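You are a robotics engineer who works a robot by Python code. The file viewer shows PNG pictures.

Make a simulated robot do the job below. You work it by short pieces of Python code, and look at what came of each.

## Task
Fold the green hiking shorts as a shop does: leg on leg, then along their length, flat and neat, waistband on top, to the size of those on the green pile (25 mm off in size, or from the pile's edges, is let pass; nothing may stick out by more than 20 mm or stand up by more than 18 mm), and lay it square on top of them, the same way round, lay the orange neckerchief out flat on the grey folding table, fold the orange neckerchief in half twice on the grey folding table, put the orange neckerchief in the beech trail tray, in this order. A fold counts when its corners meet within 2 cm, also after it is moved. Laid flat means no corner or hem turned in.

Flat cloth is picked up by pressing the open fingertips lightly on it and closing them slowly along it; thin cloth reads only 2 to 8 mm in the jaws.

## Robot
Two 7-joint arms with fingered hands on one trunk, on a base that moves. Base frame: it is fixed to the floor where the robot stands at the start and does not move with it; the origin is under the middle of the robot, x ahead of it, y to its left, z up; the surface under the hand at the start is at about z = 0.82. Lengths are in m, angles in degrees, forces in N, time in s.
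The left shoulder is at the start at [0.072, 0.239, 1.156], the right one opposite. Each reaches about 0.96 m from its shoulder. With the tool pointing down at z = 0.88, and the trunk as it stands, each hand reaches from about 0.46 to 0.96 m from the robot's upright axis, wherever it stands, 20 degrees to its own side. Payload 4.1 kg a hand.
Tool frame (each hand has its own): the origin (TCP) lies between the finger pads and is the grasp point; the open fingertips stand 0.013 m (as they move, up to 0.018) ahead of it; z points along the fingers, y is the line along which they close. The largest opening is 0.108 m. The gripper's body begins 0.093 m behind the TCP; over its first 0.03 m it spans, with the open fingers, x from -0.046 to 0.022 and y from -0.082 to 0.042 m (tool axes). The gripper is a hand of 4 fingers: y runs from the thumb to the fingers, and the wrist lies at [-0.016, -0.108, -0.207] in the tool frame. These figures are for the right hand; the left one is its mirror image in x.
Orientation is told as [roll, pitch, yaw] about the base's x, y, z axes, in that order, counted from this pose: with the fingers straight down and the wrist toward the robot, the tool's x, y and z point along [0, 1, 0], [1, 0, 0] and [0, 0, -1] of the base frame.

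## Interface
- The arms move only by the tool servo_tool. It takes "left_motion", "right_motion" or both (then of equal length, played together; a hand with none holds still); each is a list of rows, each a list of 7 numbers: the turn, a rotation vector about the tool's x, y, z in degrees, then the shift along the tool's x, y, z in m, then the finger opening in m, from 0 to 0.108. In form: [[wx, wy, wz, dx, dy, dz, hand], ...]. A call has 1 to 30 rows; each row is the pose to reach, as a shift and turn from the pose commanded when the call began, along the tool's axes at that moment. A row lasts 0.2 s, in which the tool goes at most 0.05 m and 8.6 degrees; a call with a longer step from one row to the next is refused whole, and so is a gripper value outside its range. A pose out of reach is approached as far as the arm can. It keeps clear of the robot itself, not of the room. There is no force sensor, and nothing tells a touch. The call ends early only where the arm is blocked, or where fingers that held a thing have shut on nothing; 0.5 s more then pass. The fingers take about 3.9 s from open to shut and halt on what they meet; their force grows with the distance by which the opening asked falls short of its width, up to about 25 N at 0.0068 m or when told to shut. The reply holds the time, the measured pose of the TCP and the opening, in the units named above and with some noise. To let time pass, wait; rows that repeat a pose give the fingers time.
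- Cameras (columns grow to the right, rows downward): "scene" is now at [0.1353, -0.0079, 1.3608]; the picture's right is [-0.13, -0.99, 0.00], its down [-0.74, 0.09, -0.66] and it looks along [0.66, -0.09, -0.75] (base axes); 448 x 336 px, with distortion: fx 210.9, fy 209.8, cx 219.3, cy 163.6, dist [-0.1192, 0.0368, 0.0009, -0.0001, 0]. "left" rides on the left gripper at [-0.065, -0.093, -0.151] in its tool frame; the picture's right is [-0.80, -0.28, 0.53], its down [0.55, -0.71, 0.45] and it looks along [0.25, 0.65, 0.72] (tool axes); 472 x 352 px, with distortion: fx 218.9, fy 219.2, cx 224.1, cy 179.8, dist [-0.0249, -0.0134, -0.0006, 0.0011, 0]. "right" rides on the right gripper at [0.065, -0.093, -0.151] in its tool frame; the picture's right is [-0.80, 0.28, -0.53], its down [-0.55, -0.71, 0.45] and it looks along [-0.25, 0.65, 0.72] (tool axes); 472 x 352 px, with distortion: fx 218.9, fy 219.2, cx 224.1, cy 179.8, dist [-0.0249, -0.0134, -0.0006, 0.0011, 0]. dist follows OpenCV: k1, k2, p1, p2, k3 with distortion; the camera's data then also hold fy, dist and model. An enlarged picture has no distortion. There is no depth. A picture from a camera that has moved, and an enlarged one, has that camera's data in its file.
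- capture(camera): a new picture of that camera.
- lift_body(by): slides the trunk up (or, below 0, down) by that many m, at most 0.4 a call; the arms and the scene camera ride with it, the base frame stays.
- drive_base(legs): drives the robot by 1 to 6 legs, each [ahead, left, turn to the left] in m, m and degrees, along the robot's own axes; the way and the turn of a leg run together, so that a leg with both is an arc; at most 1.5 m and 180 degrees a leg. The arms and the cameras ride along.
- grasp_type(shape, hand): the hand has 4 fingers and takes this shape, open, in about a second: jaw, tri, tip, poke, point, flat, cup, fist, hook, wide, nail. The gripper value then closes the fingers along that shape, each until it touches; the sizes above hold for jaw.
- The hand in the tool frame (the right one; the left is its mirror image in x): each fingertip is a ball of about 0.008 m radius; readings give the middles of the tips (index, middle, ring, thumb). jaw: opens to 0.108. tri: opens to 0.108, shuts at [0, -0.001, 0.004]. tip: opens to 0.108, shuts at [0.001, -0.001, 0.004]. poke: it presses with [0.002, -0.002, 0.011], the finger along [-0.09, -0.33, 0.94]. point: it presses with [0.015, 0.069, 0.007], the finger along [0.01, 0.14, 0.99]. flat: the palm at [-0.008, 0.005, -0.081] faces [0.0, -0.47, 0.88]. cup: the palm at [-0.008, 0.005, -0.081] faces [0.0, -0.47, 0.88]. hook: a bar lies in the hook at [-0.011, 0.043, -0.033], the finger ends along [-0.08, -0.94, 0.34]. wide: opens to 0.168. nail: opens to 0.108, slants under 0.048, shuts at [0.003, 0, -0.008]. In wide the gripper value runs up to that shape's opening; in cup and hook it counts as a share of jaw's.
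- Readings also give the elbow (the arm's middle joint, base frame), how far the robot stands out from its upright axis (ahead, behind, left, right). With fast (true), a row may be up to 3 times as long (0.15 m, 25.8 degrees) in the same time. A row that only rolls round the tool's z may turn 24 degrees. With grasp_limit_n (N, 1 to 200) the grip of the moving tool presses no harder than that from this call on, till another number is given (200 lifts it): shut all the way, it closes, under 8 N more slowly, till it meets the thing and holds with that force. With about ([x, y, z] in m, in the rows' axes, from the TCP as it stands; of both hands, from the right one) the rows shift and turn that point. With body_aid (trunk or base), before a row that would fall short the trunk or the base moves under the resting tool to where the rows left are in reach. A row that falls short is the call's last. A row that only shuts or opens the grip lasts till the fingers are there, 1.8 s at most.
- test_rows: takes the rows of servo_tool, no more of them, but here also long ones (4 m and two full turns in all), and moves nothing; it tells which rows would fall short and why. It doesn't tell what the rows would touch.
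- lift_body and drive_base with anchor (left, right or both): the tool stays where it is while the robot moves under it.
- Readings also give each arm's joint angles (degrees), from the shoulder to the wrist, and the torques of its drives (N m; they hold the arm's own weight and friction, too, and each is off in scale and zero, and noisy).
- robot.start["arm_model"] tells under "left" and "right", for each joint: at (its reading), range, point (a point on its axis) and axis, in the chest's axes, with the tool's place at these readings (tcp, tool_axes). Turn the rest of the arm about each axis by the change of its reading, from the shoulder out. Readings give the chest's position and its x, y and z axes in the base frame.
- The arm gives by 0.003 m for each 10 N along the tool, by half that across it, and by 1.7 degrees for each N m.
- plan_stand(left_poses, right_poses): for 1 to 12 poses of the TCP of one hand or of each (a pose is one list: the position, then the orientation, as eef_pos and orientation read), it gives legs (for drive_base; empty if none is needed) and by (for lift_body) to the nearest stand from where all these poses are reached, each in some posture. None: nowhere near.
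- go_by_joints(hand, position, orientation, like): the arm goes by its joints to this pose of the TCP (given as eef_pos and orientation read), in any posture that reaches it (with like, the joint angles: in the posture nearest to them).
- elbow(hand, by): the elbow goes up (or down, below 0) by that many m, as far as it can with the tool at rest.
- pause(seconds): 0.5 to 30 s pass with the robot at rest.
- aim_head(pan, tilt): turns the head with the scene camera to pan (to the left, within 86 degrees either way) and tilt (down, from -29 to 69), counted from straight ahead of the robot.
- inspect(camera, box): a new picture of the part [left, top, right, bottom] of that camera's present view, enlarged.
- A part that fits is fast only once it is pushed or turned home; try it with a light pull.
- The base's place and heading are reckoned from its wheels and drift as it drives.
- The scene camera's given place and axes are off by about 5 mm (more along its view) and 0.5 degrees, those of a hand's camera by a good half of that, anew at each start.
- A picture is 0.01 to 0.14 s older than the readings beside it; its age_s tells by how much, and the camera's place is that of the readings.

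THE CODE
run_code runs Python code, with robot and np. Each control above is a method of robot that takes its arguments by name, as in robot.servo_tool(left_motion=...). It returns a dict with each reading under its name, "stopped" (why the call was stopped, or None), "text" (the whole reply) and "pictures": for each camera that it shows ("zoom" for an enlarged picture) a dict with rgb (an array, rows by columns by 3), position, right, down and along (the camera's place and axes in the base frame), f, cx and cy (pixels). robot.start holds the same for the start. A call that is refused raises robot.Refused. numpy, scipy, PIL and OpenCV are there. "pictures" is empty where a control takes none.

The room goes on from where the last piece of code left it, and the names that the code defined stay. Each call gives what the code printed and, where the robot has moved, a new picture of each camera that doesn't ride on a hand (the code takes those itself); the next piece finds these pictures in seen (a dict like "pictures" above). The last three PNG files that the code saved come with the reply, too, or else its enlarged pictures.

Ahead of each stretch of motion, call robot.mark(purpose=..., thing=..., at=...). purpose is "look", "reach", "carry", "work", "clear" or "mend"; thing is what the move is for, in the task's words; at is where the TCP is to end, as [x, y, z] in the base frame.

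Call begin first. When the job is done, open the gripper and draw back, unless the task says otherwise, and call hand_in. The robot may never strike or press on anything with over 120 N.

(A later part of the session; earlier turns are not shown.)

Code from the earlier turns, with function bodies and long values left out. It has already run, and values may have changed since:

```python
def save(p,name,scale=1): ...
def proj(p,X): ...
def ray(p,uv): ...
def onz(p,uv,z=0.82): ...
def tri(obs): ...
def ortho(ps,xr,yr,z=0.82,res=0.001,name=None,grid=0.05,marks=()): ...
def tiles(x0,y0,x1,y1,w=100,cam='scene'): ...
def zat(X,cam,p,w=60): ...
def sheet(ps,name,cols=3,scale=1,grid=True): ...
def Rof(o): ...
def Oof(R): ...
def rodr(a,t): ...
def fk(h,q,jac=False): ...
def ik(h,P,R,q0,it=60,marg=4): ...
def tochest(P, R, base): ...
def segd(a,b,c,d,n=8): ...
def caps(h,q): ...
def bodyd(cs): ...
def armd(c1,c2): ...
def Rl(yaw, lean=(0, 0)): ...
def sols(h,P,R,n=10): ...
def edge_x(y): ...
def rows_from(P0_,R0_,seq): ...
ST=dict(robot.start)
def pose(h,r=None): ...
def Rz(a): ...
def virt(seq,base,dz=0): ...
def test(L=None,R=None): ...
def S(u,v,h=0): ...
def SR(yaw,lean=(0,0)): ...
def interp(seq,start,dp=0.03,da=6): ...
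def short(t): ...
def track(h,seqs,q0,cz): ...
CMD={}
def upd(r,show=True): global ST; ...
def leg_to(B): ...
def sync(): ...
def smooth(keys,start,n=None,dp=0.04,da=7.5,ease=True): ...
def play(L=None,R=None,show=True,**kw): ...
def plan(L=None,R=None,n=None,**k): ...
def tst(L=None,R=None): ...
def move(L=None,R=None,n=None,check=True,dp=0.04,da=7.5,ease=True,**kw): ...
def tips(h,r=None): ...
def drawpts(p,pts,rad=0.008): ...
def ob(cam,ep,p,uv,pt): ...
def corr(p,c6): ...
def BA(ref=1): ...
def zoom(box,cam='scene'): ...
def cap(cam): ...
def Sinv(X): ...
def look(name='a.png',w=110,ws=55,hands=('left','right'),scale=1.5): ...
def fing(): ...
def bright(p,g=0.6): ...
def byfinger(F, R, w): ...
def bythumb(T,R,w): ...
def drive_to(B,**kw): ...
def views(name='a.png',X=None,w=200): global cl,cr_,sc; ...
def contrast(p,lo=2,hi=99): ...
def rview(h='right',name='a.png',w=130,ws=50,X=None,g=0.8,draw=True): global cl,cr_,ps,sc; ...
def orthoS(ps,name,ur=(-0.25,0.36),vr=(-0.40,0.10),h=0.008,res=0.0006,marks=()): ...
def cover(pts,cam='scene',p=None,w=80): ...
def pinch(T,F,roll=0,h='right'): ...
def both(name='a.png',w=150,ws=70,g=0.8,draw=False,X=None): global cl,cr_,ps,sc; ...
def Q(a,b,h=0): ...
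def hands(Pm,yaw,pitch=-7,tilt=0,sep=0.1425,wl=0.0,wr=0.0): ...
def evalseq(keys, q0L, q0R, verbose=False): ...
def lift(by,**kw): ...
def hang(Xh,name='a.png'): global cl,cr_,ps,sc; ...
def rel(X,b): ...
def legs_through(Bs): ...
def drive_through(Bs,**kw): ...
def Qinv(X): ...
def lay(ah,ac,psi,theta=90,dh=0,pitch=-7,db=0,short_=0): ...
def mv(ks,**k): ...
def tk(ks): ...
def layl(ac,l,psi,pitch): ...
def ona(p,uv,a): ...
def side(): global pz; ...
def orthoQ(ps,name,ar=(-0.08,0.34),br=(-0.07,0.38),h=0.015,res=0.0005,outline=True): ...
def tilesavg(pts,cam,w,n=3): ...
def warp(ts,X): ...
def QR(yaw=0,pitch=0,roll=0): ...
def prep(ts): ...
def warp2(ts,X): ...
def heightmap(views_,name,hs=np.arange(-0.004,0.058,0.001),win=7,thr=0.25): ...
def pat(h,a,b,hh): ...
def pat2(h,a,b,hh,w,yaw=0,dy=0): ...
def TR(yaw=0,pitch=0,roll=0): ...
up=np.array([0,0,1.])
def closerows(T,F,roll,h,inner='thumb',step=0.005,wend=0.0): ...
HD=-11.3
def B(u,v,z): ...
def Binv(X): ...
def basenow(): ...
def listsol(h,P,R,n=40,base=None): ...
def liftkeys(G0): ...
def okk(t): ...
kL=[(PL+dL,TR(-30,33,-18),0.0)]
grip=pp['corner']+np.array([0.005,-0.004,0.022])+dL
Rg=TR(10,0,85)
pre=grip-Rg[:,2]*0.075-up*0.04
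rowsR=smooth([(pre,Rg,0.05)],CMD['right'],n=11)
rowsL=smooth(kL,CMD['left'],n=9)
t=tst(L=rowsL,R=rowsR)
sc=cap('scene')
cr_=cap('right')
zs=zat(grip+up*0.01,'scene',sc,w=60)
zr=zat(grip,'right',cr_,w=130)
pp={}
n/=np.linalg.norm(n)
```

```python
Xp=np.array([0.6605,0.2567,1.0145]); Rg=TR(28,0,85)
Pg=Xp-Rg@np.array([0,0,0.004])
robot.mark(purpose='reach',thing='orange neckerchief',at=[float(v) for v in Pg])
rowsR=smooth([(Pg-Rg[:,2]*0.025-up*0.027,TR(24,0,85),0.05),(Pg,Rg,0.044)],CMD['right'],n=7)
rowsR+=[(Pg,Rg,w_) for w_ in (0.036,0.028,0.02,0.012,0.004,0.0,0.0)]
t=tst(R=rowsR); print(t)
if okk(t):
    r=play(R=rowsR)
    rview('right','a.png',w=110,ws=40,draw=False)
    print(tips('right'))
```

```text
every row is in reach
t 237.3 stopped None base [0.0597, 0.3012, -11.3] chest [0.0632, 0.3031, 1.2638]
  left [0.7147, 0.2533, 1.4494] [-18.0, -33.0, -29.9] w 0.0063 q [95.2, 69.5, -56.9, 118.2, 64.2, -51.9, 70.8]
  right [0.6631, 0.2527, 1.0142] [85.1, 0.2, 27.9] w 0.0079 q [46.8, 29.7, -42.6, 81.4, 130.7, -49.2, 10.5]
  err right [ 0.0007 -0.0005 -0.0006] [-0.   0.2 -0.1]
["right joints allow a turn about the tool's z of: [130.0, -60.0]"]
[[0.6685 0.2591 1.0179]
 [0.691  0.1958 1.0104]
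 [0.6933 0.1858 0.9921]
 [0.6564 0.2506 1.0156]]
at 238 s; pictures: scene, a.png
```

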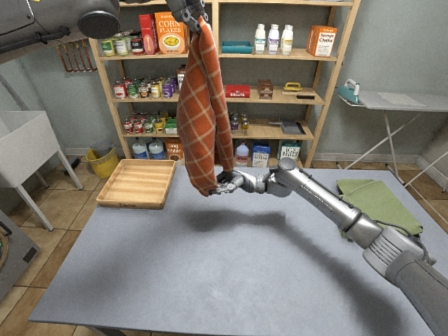

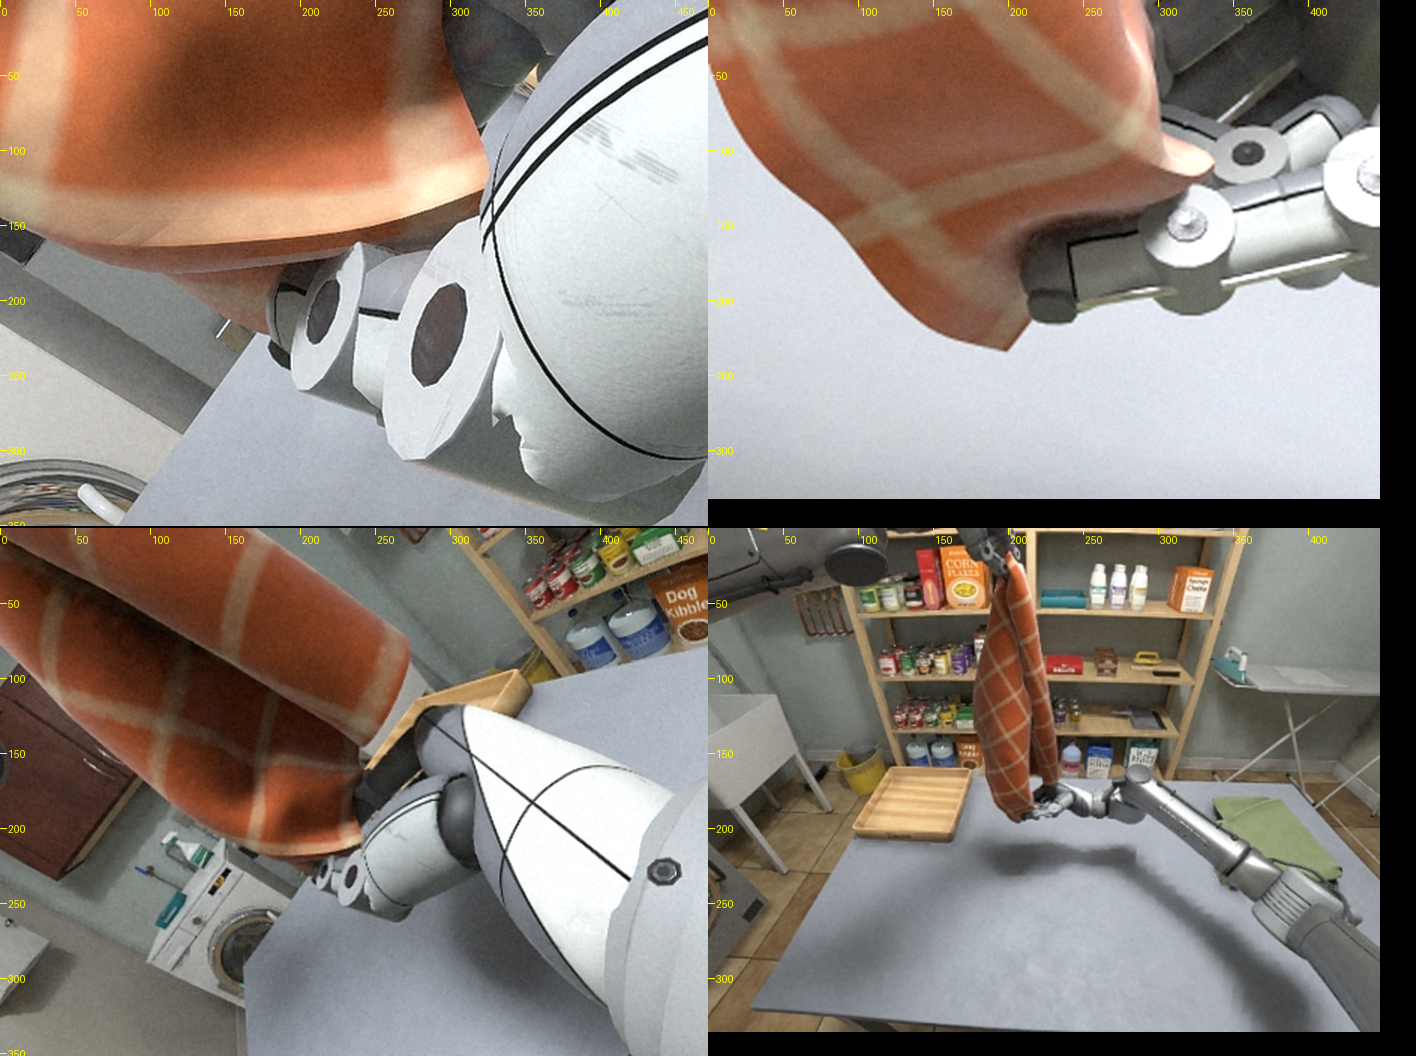

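```python
kR=[(B(0.605,0.0,1.07),TR(20,3,76),0.0),(B(0.63,-0.08,1.20),TR(12,10,58),0.0),(B(0.65,-0.08,1.34),TR(8,20,40),0.0),(B(0.66,-0.04,1.45),TR(6,28,28),0.0)]
kL=[(B(0.65,0.14,1.39),TR(-30,28,-22),0.0),(B(0.64,0.20,1.28),TR(-28,20,-30),0.0),(B(0.63,0.19,1.17),TR(-28,12,-40),0.0),(B(0.63,0.13,1.10),TR(-28,8,-48),0.0)]
rowsR=smooth(kR,CMD['right'],n=20); rowsL=smooth(kL,CMD['left'],n=20)
print([round(float(np.linalg.norm(a[0]-b[0])),3) for a,b in zip(rowsL,rowsR)], np.linalg.norm(CMD['left'][0]-CMD['right'][0]))
P,R,_=rowsL[-1]
outL=[(P,R,0.012),(P+Rz(HD)@np.array([0,0.012,0.004]),R,0.02),(P+Rz(HD)@np.array([0,0.04,0.012]),R,0.028),(P+Rz(HD)@np.array([-0.005,0.075,0.018]),R,0.036),(P+Rz(HD)@np.array([-0.01,0.10,0.02]),R,0.044)]
print(tst(L=rowsL+outL,R=rowsR))
```

```text
[0.422, 0.406, 0.389, 0.371, 0.351, 0.332, 0.317, 0.308, 0.301, 0.291, 0.281, 0.282, 0.294, 0.313, 0.332, 0.346, 0.357, 0.368, 0.378, 0.39] 0.4383996631455561
every row is in reach
at 238 s; pictures: scene
```

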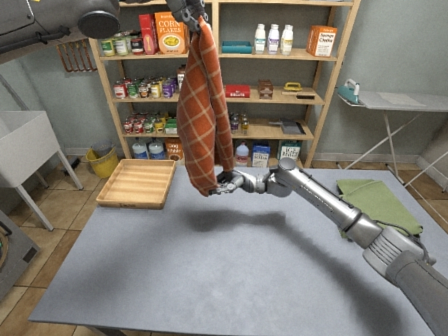

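```python
robot.mark(purpose='work',thing='orange neckerchief',at=[float(v) for v in kR[-1][0]])
r=play(L=rowsL,R=rowsR)
sc=cap('scene'); cl=cap('left'); cr_=cap('right')
zr=zat(pose('right')[0],'right',cr_,w=110)
sheet([sc,zr,cl,cr_],'a.png',2,2)
```

```text
t 243.0 stopped None base [0.0597, 0.3012, -11.3] chest [0.0628, 0.303, 1.2627]
  left [0.7028, 0.306, 1.0999] [-48.0, -8.3, -28.1] w 0.0059 q [59.7, 72.6, -65.4, 119.2, 80.4, -18.4, 58.3]
  right [0.7002, 0.1316, 1.4493] [28.0, -28.1, 6.1] w 0.0076 q [96.8, 65.1, -58.2, 112.2, 72.4, -47.4, 71.2]
  err left [-0.0002  0.0008 -0.0001] [-0.1 -0.3 -0.1]
  err right [ 0.0011 -0.0011 -0.0007] [ 0.  -0.1  0.1]
["left joints allow a turn about the tool's z of: [0.0, -170.0]", "right joints allow a turn about the tool's z of: [160.0, -140.0]"]
at 245 s; pictures: scene, a.png
```

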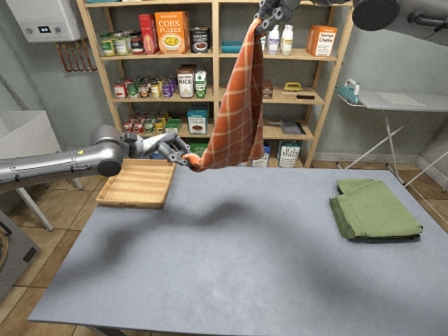

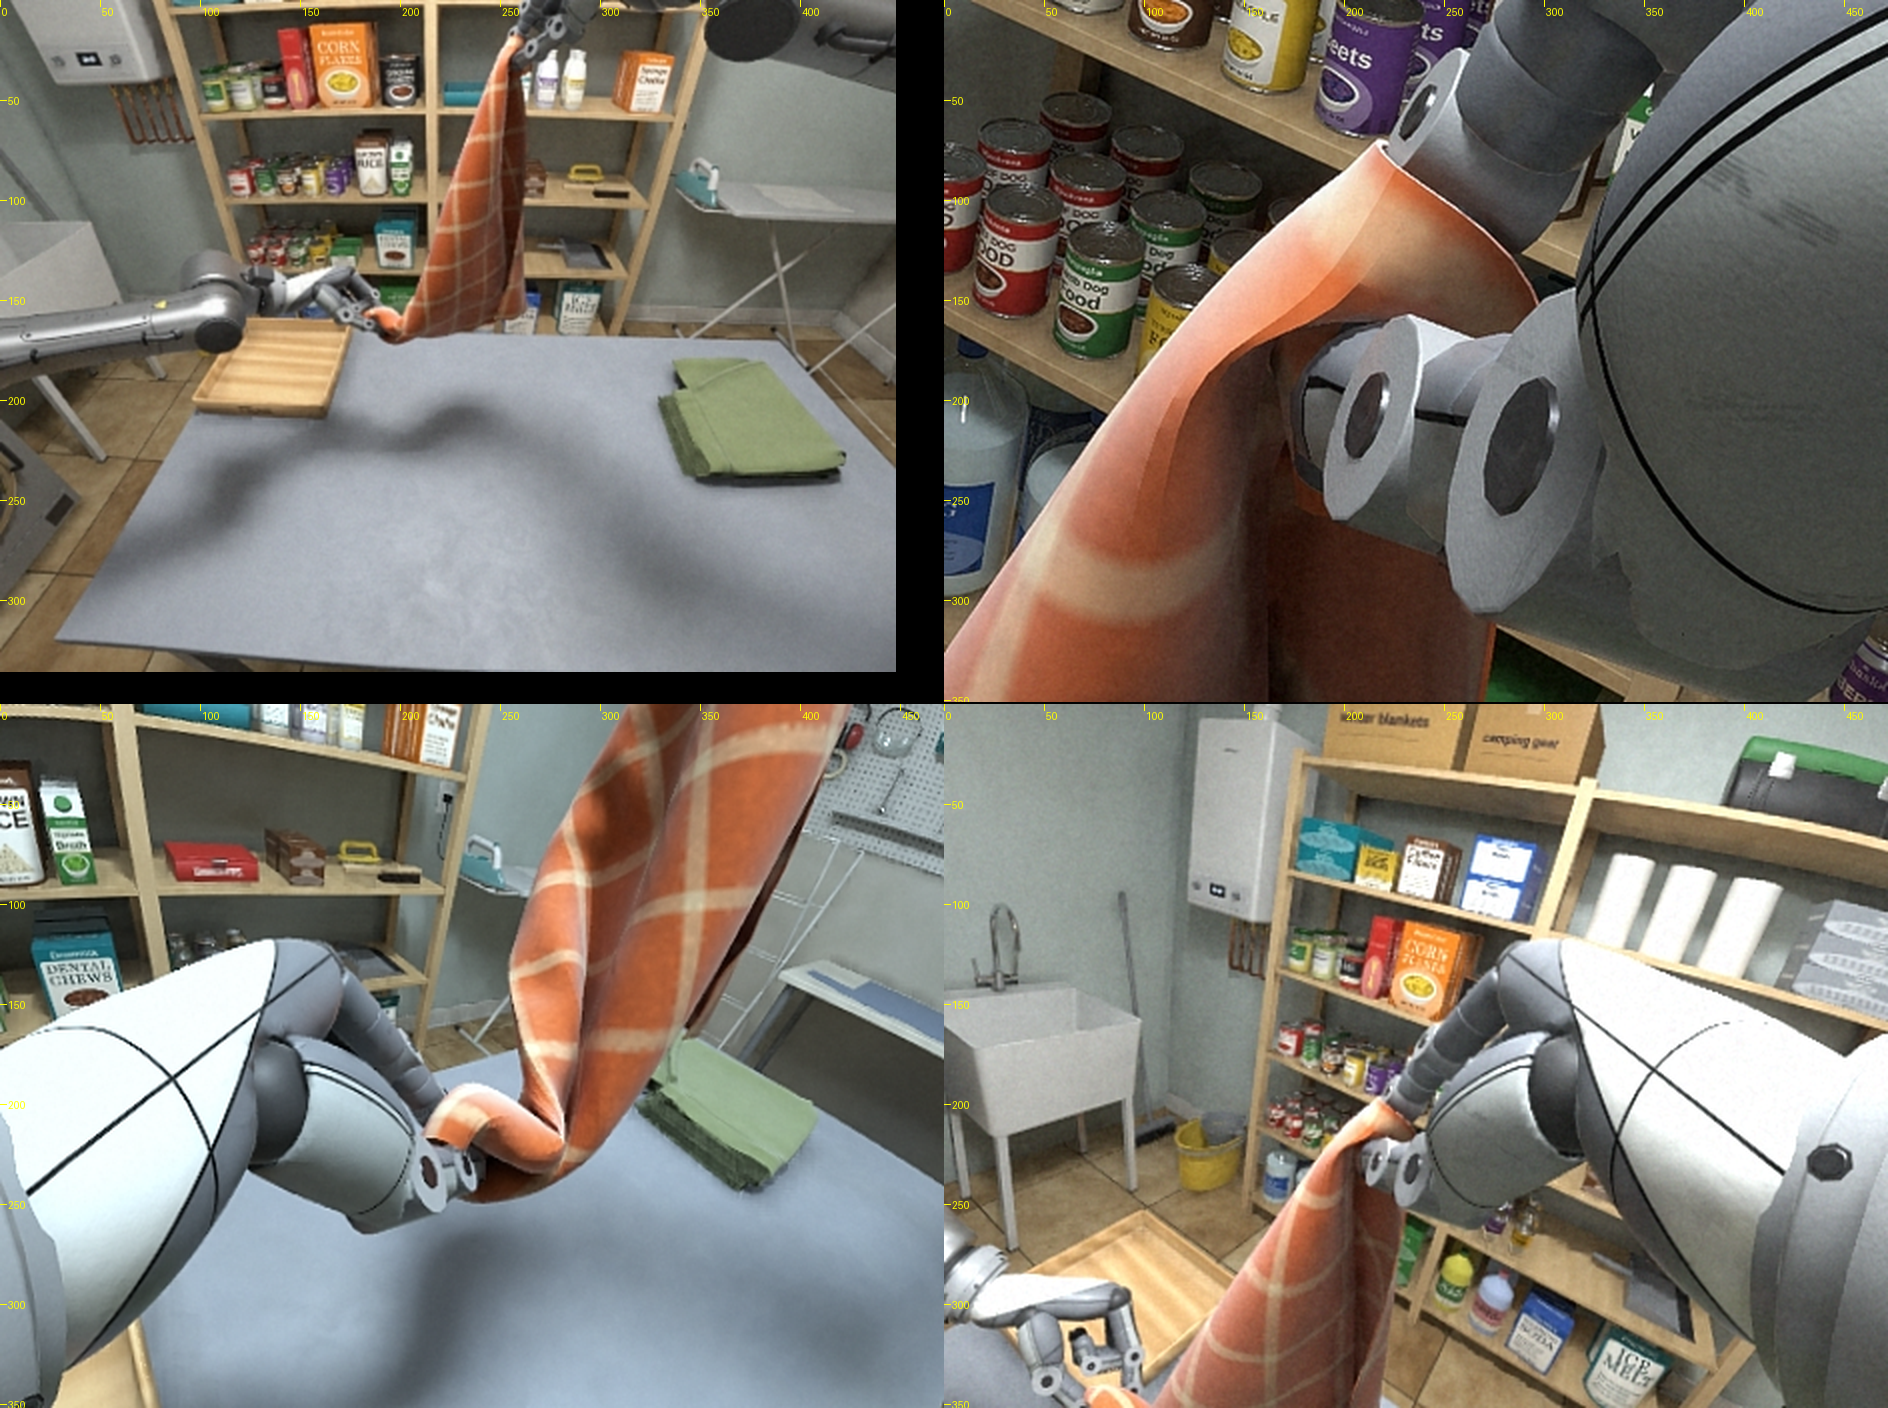

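```python
P,R,_=CMD['left']
robot.mark(purpose='clear',thing='orange neckerchief',at=[float(v) for v in P+Rz(HD)@np.array([-0.005,0.03,0.0])])
outL=[(P,R,0.012),(P,R,0.02),(P+Rz(HD)@np.array([0,0.006,0.002]),R,0.028),(P+Rz(HD)@np.array([-0.002,0.016,0.003]),R,0.036),(P+Rz(HD)@np.array([-0.004,0.026,0.003]),R,0.044),(P+Rz(HD)@np.array([-0.005,0.03,0.003]),R,0.05)]
t=tst(L=outL); print(t)
if okk(t):
    r=play(L=outL)
```

```text
every row is in reach
t 247.1 stopped None base [0.0597, 0.3012, -11.3] chest [0.0628, 0.3032, 1.2627]
  left [0.7037, 0.3362, 1.1026] [-48.3, -7.9, -28.0] w 0.0479 q [59.5, 76.4, -64.0, 118.9, 94.2, -18.7, 46.3]
  right [0.7003, 0.1317, 1.4493] [28.0, -28.1, 6.1] w 0.0076 q [96.8, 65.1, -58.2, 112.2, 72.4, -47.3, 71.2]
  err left [-0.0002  0.0006 -0.0004] [-0.2  0.2 -0. ]
["left joints allow a turn about the tool's z of: [0.0, 0.0]"]
at 248 s; pictures: scene
```

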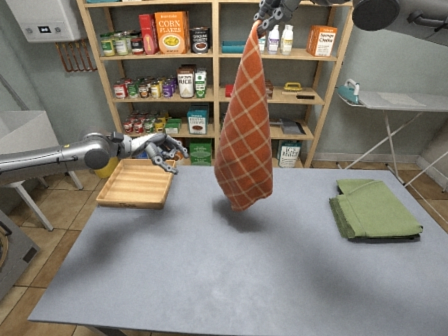

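```python
sc=cap('scene'); cl=cap('left'); cr_=cap('right')
zs=zoom([195,90,305,215],'scene')
sheet([sc,zs,cl,cr_],'a.png',2,2)
```

```text
at 252 s; pictures: a.png
```

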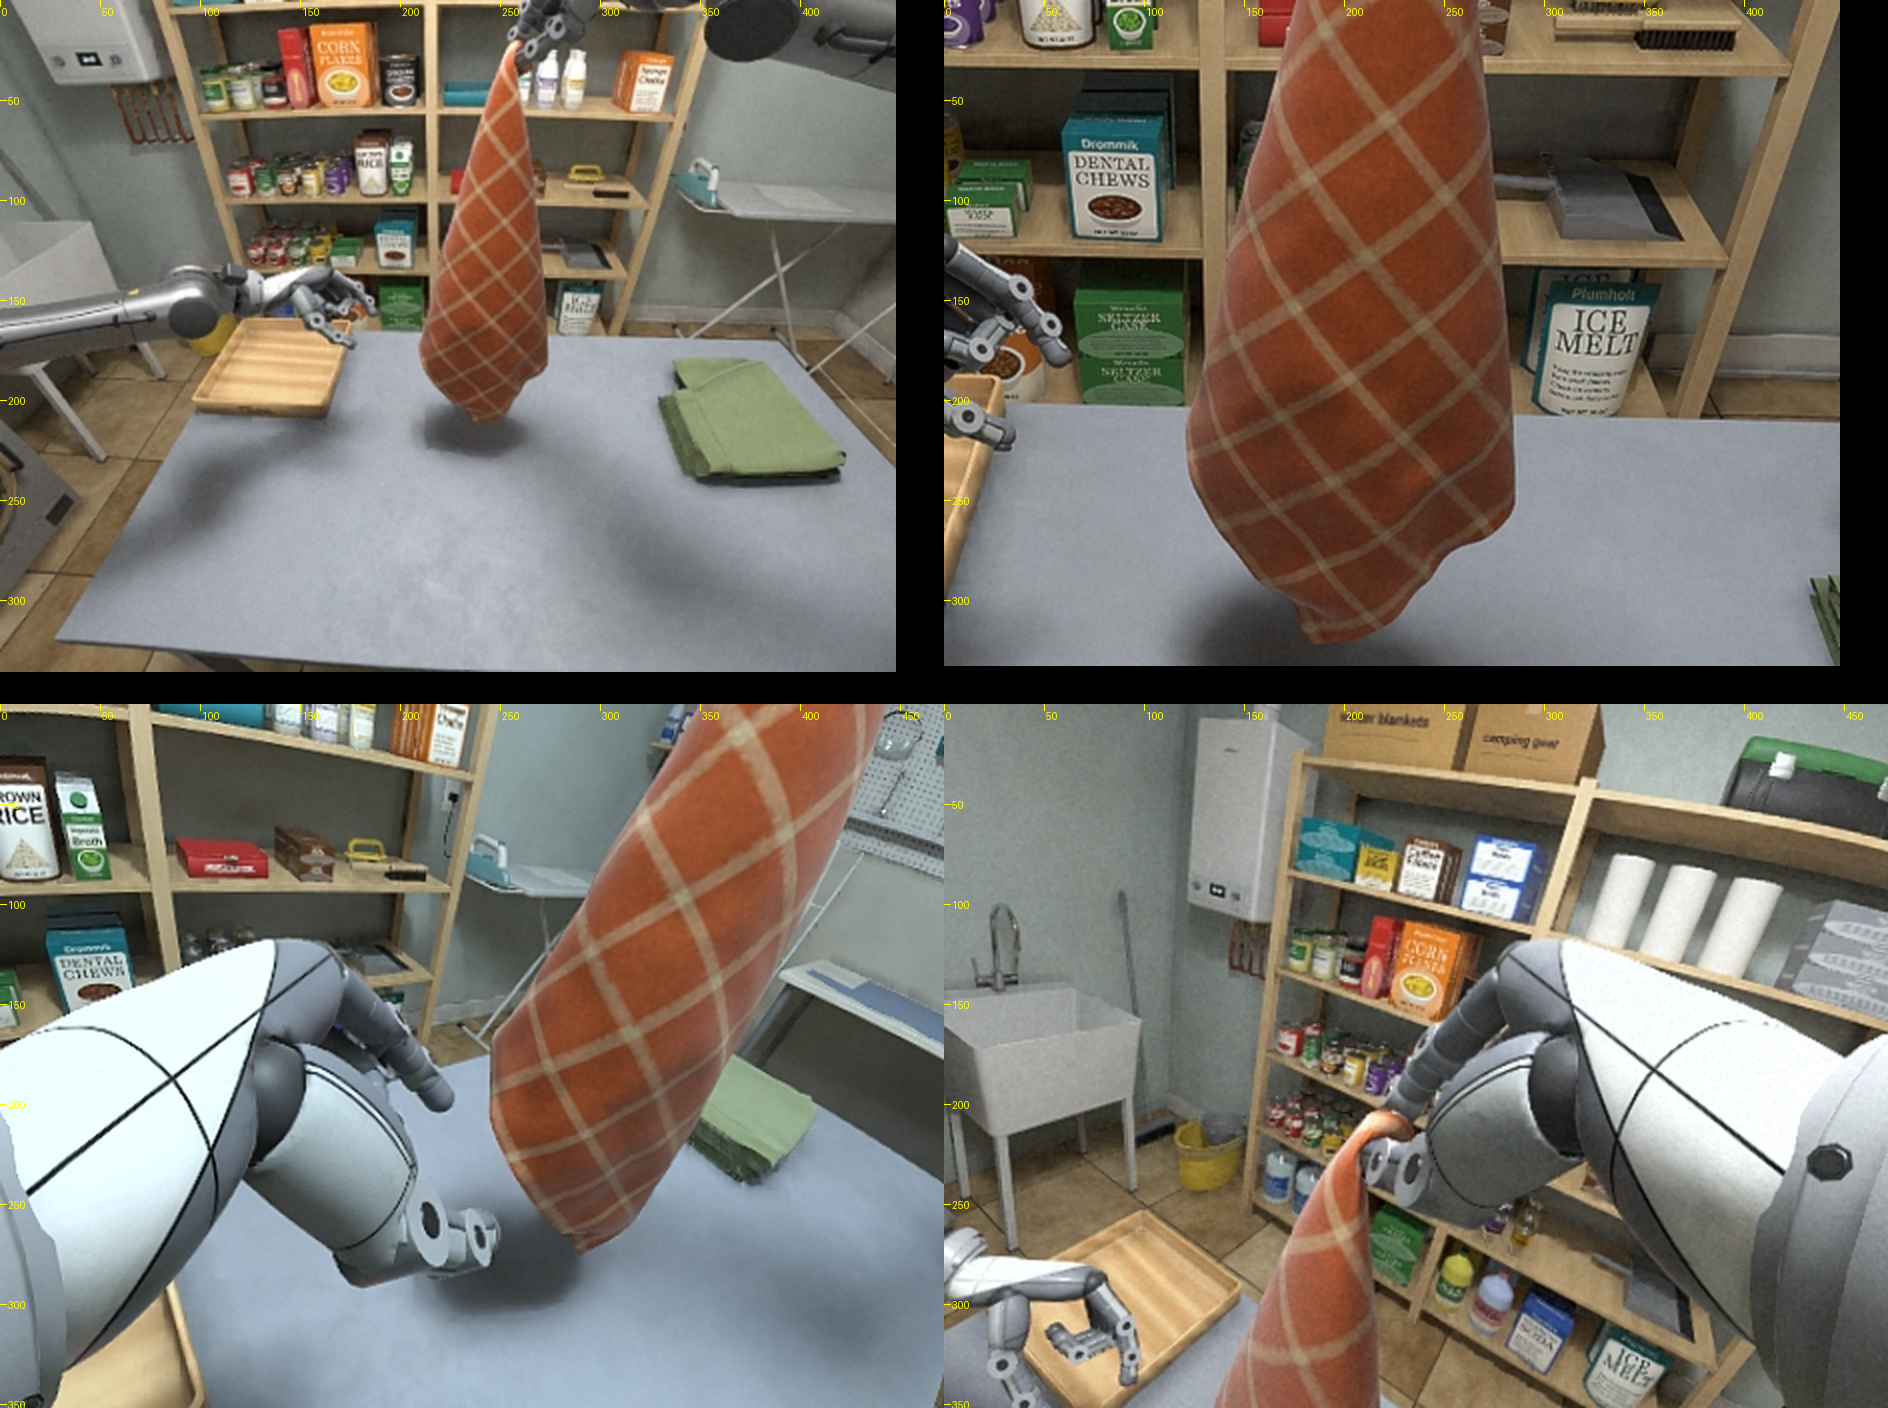

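```python
for u,v,yaw,pitch,roll in [(0.60,-0.06,90,28,15),(0.58,-0.06,100,35,10),(0.56,-0.06,110,35,5),(0.56,-0.06,120,35,0),(0.54,-0.06,135,35,-5)]:
    k=[(B(u,v,1.45),TR(yaw,pitch,roll),0.0)]
    rows=smooth(k,CMD['right'],da=6)
    print(u,v,yaw,pitch,roll,len(rows),tst(R=rows)[:200])
    listsol('right',k[0][0],k[0][1],n=8)
```

```text
0.6 -0.06 90 28 15 16 every row is in reach
   [ 129   44 -141   58   36   98   93] [ 0.37 -0.32  0.27]
   [ 119   48 -115   54   18   94  104] [ 0.39 -0.35  0.23]
0.58 -0.06 100 35 10 17 every row is in reach
   [ 127   44 -117   47 -149 -102  -74] [ 0.37 -0.31  0.27]
0.56 -0.06 110 35 5 18 every row is in reach
   [ 125   46 -106   51 -157 -103  -76] [ 0.38 -0.33  0.26]
   [ 131   44 -143   65   40  105   76] [ 0.36 -0.32  0.28]
0.56 -0.06 120 35 0 20 every row is in reach
   [ 122   43 -101   45 -159 -109  -79] [ 0.39 -0.31  0.25]
   [ 124   44 -130   58   32  109   76] [ 0.39 -0.32  0.25]
   [ 97  39 -57  46 -17 108 108] [ 0.45 -0.33  0.12]
0.54 -0.06 135 35 -5 22 every row is in reach
at 252 s; pictures: scene
```

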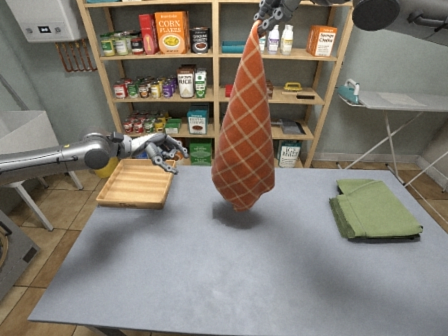

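```python
print(ST['clock'],pose('left')[0],pose('right')[0],ST['left_width'],ST['right_width'])
print({h:(CMD[h][0].round(4),Oof(CMD[h][1]).round(1),CMD[h][2]) for h in CMD})
sc=cap('scene'); cl=cap('left'); cr_=cap('right')
zs=zoom([195,100,305,215],'scene'); zl=zoom([225,110,385,290],'left')
sheet([zs,zl,cl,cr_],'a.png',2,2)
```

```text
247.1 [0.7037 0.3362 1.1026] [0.7003 0.1317 1.4493] 0.0479 0.0076
{'left': (array([0.7039, 0.3356, 1.103 ]), array([-48.,  -8., -28.]), 0.05), 'right': (array([0.6991, 0.1327, 1.45  ]), array([ 28., -28.,   6.]), 0.0)}
at 252 s; pictures: a.png
```

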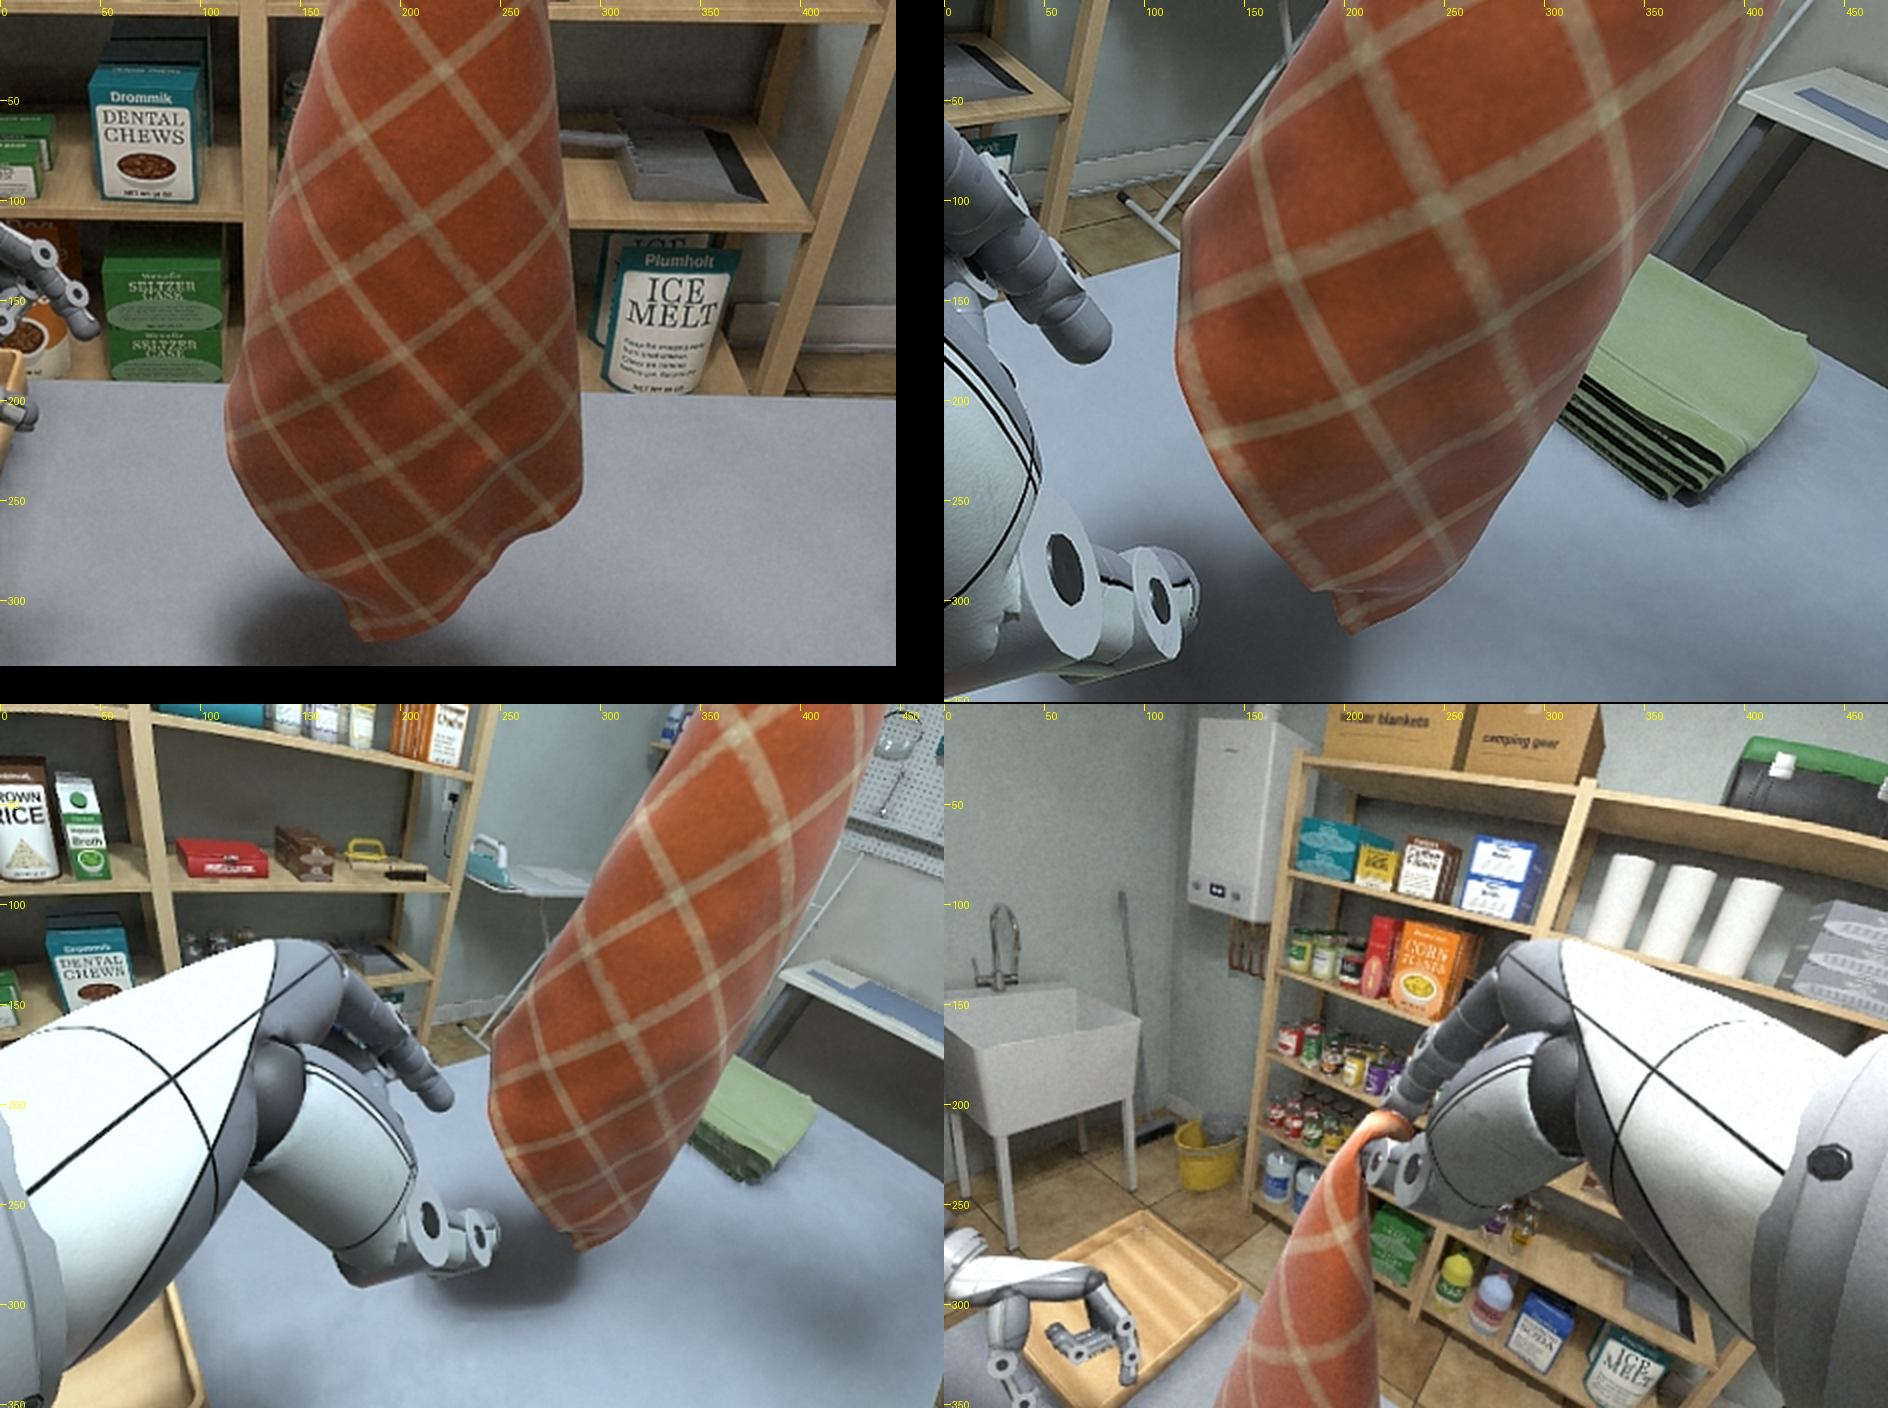

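```python
k=[(B(0.585,-0.06,1.455),TR(104,33,12),0.0)]
rows=smooth(k,CMD['right'],n=20)
t=tst(R=rows); print(t)
if okk(t):
    robot.mark(purpose='work',thing='orange neckerchief',at=[float(v) for v in k[0][0]])
    r=play(R=rows)
```

```text
every row is in reach
t 257.5 stopped None base [0.0597, 0.3012, -11.3] chest [0.0635, 0.3036, 1.2641]
  left [0.7034, 0.3366, 1.1027] [-48.2, -7.9, -28.0] w 0.0488 q [59.4, 76.5, -64.1, 119.1, 93.8, -18.6, 46.6]
  right [0.6224, 0.1273, 1.4536] [12.1, -33.3, 103.9] w 0.005 q [94.9, 36.3, -23.1, 53.5, 143.2, -107.9, -35.3]
  err right [ 0.0008 -0.0004 -0.0014] [ 0.3  0.2 -0. ]
["right joints allow a turn about the tool's z of: [180.0, -10.0]"]
at 258 s; pictures: scene
```

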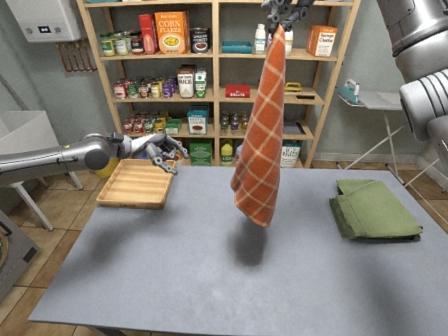

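```python
sc=cap('scene'); cl=cap('left')
Xh=pose('right')[0]-up*0.40
zs=zat(Xh,'scene',sc,w=130); zl=zat(Xh,'left',cl,w=220)
sheet([zs,zl,sc,cl],'a.png',2,2)
```

```text
at 259 s; pictures: a.png
```

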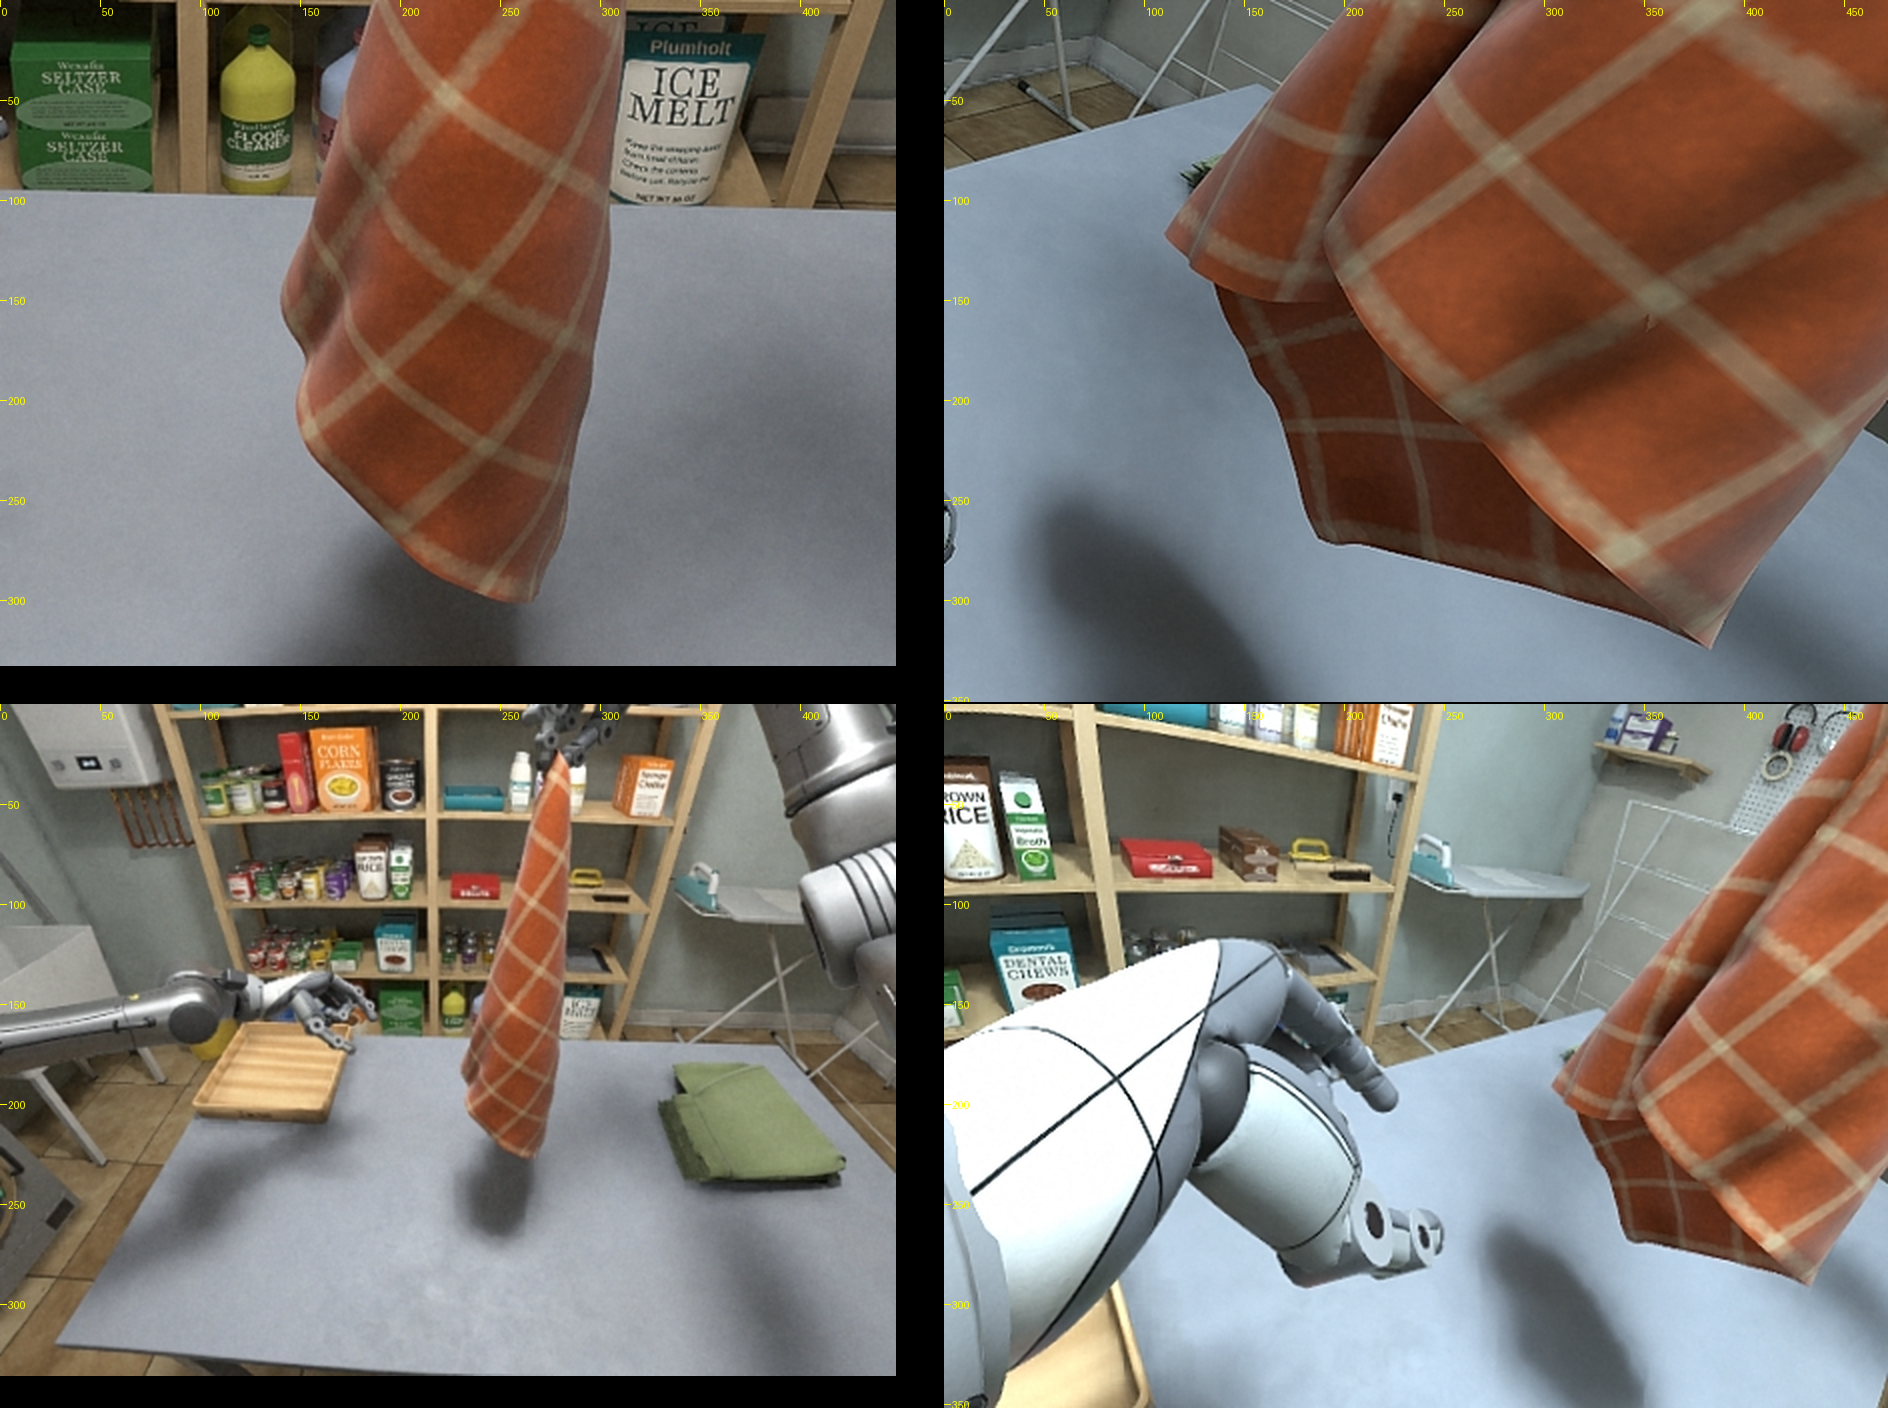

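```python
sc=cap('scene'); cl=cap('left')
zs=zat(Xh,'scene',sc,w=130); zl=zat(Xh,'left',cl,w=220)
for nm,a,b in [('fold',(140,148),(190,115)),('s8',(148,155),(205,135)),('s7',(154,214),(265,200)),('s6',(199,263),(342,275)),('x8',(163,137),(280,78)),('x7',(190,185),(358,148)),('x6',(243,224),(438,216)),('low',(266,299),(383,323))]:
    X,e=tri([(zs,a),(zl,b)]); print(nm,X.round(4),Binv(X).round(3),np.round(e,1).tolist())
sheet([zs,zl],'a.png',2,2)
print(zl['position'])
```

```text
fold [0.6404 0.1924 1.0947] [0.591 0.007 1.095] [[5.1, -22.7], [4.8, 33.2]]
s8 [0.6307 0.1873 1.0891] [0.582 0.    1.089] [[4.8, -17.7], [3.4, 26.0]]
s7 [0.5843 0.1876 1.0701] [ 0.537 -0.009  1.07 ] [[8.1, -21.2], [5.9, 32.9]]
s6 [0.5354 0.1632 1.0491] [ 0.494 -0.042  1.049] [[4.5, -8.9], [2.9, 14.3]]
x8 [0.614  0.1804 1.132 ] [ 0.567 -0.01   1.132] [[4.5, -26.4], [6.4, 39.3]]
x7 [0.5683 0.1667 1.1156] [ 0.525 -0.032  1.116] [[6.2, -20.9], [6.2, 31.4]]
x6 [0.5244 0.1393 1.1008] [ 0.487 -0.068  1.101] [[2.6, -6.4], [2.0, 9.6]]
low [0.5008 0.1233 1.0232] [ 0.467 -0.088  1.023] [[-4.1, 6.9], [-1.9, -10.6]]
[0.6376 0.4481 1.2351]
at 259 s; pictures: a.png
```

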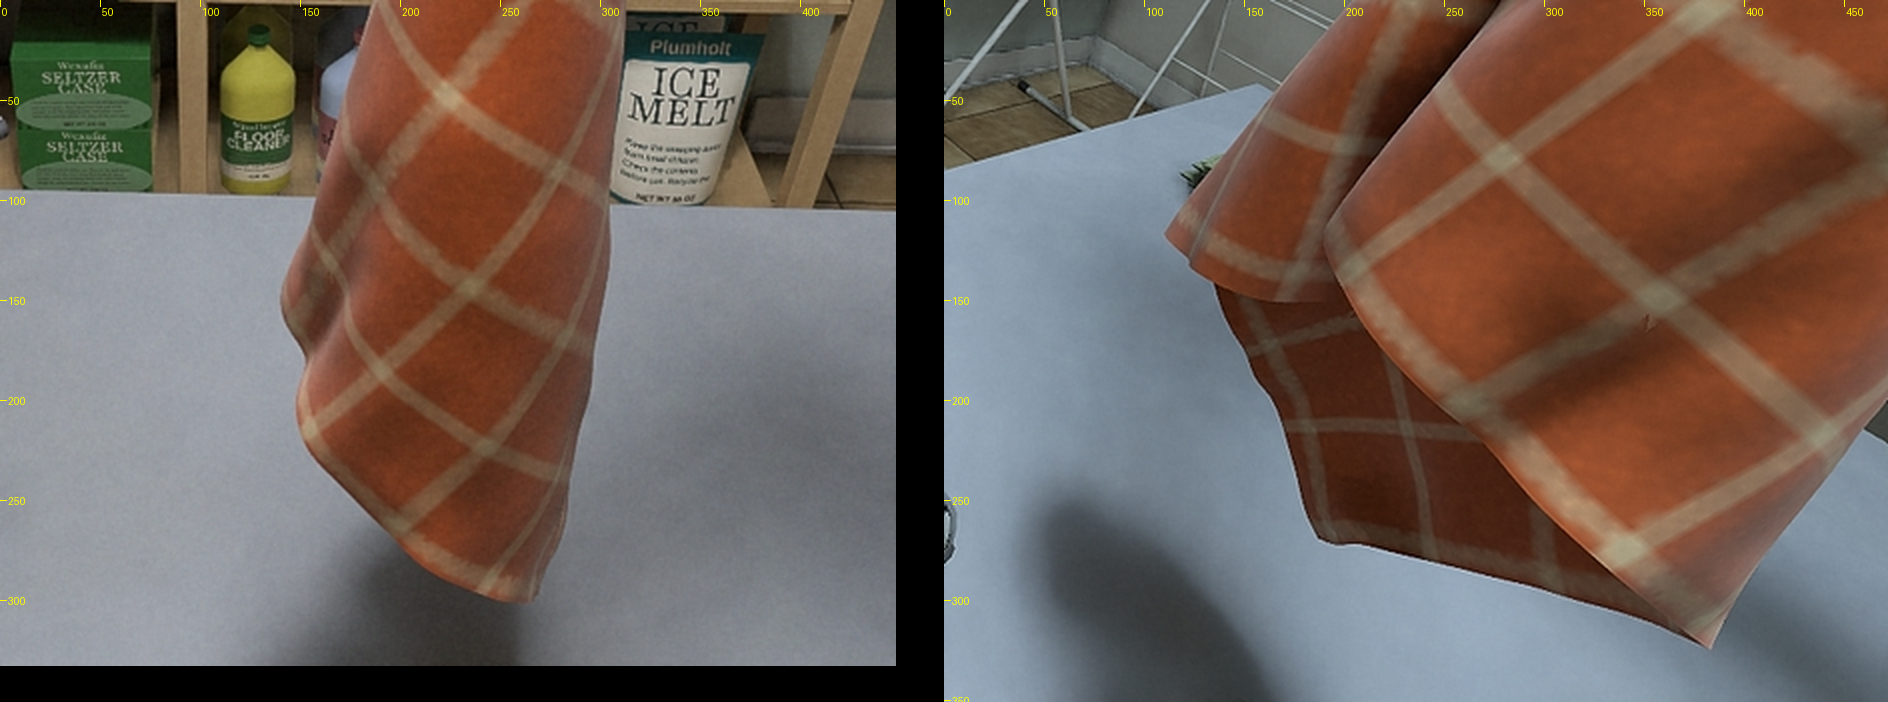

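```python
for nm,a,b in [('fold',(140,148),(190,115)),('s8',(143,152),(205,135)),('s7',(157,172),(265,200)),('s6',(154,214),(342,275)),('x8',(153,113),(280,78)),('x7',(168,140),(358,148)),('x6',(190,185),(438,216)),('low',(199,266),(383,323))]:
    X,e=tri([(zs,a),(zl,b)]); print(nm,X.round(4),Binv(X).round(3),np.round(e,1).tolist())
o=zs['position']
# epipolar line of the bottom corner in the scene zoom
for z_ in (0.88,0.9,0.92,0.94): 
    X=onz(zl,(188,270),z_); print(z_,X.round(3),np.linalg.norm(X-pose('right')[0]).round(3),proj(zs,X).round())
```

```text
fold [0.6404 0.1924 1.0947] [0.591 0.007 1.095] [[5.1, -22.7], [4.8, 33.2]]
s8 [0.6311 0.1918 1.092 ] [0.582 0.005 1.092] [[4.6, -17.0], [3.3, 25.4]]
s7 [0.5959 0.1894 1.0854] [ 0.548 -0.005  1.085] [[1.0, -2.5], [0.4, 3.9]]
s6 [0.5542 0.2005 1.0799] [ 0.505 -0.002  1.08 ] [[-0.1, 0.3], [-0.1, -0.5]]
x8 [0.6201 0.1891 1.1415] [ 0.572 -0.     1.142] [[2.9, -15.7], [2.9, 24.3]]
x7 [0.5819 0.1859 1.134 ] [ 0.535 -0.011  1.134] [[1.1, -3.6], [0.7, 5.8]]
x6 [0.5421 0.1781 1.1216] [ 0.497 -0.026  1.122] [[-0.1, 0.2], [-0.1, -0.3]]
low [0.5195 0.1725 1.0528] [ 0.476 -0.036  1.053] [[-1.9, 3.1], [-1.1, -5.5]]
0.88 [0.581 0.036 0.88 ] 0.582 [301. 312.]
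0.9 [0.584 0.06  0.9  ] 0.559 [281. 300.]
0.92 [0.587 0.083 0.92 ] 0.537 [260. 287.]
0.94 [0.59  0.106 0.94 ] 0.515 [238. 274.]
at 259 s; pictures: none, as the robot has not moved
```

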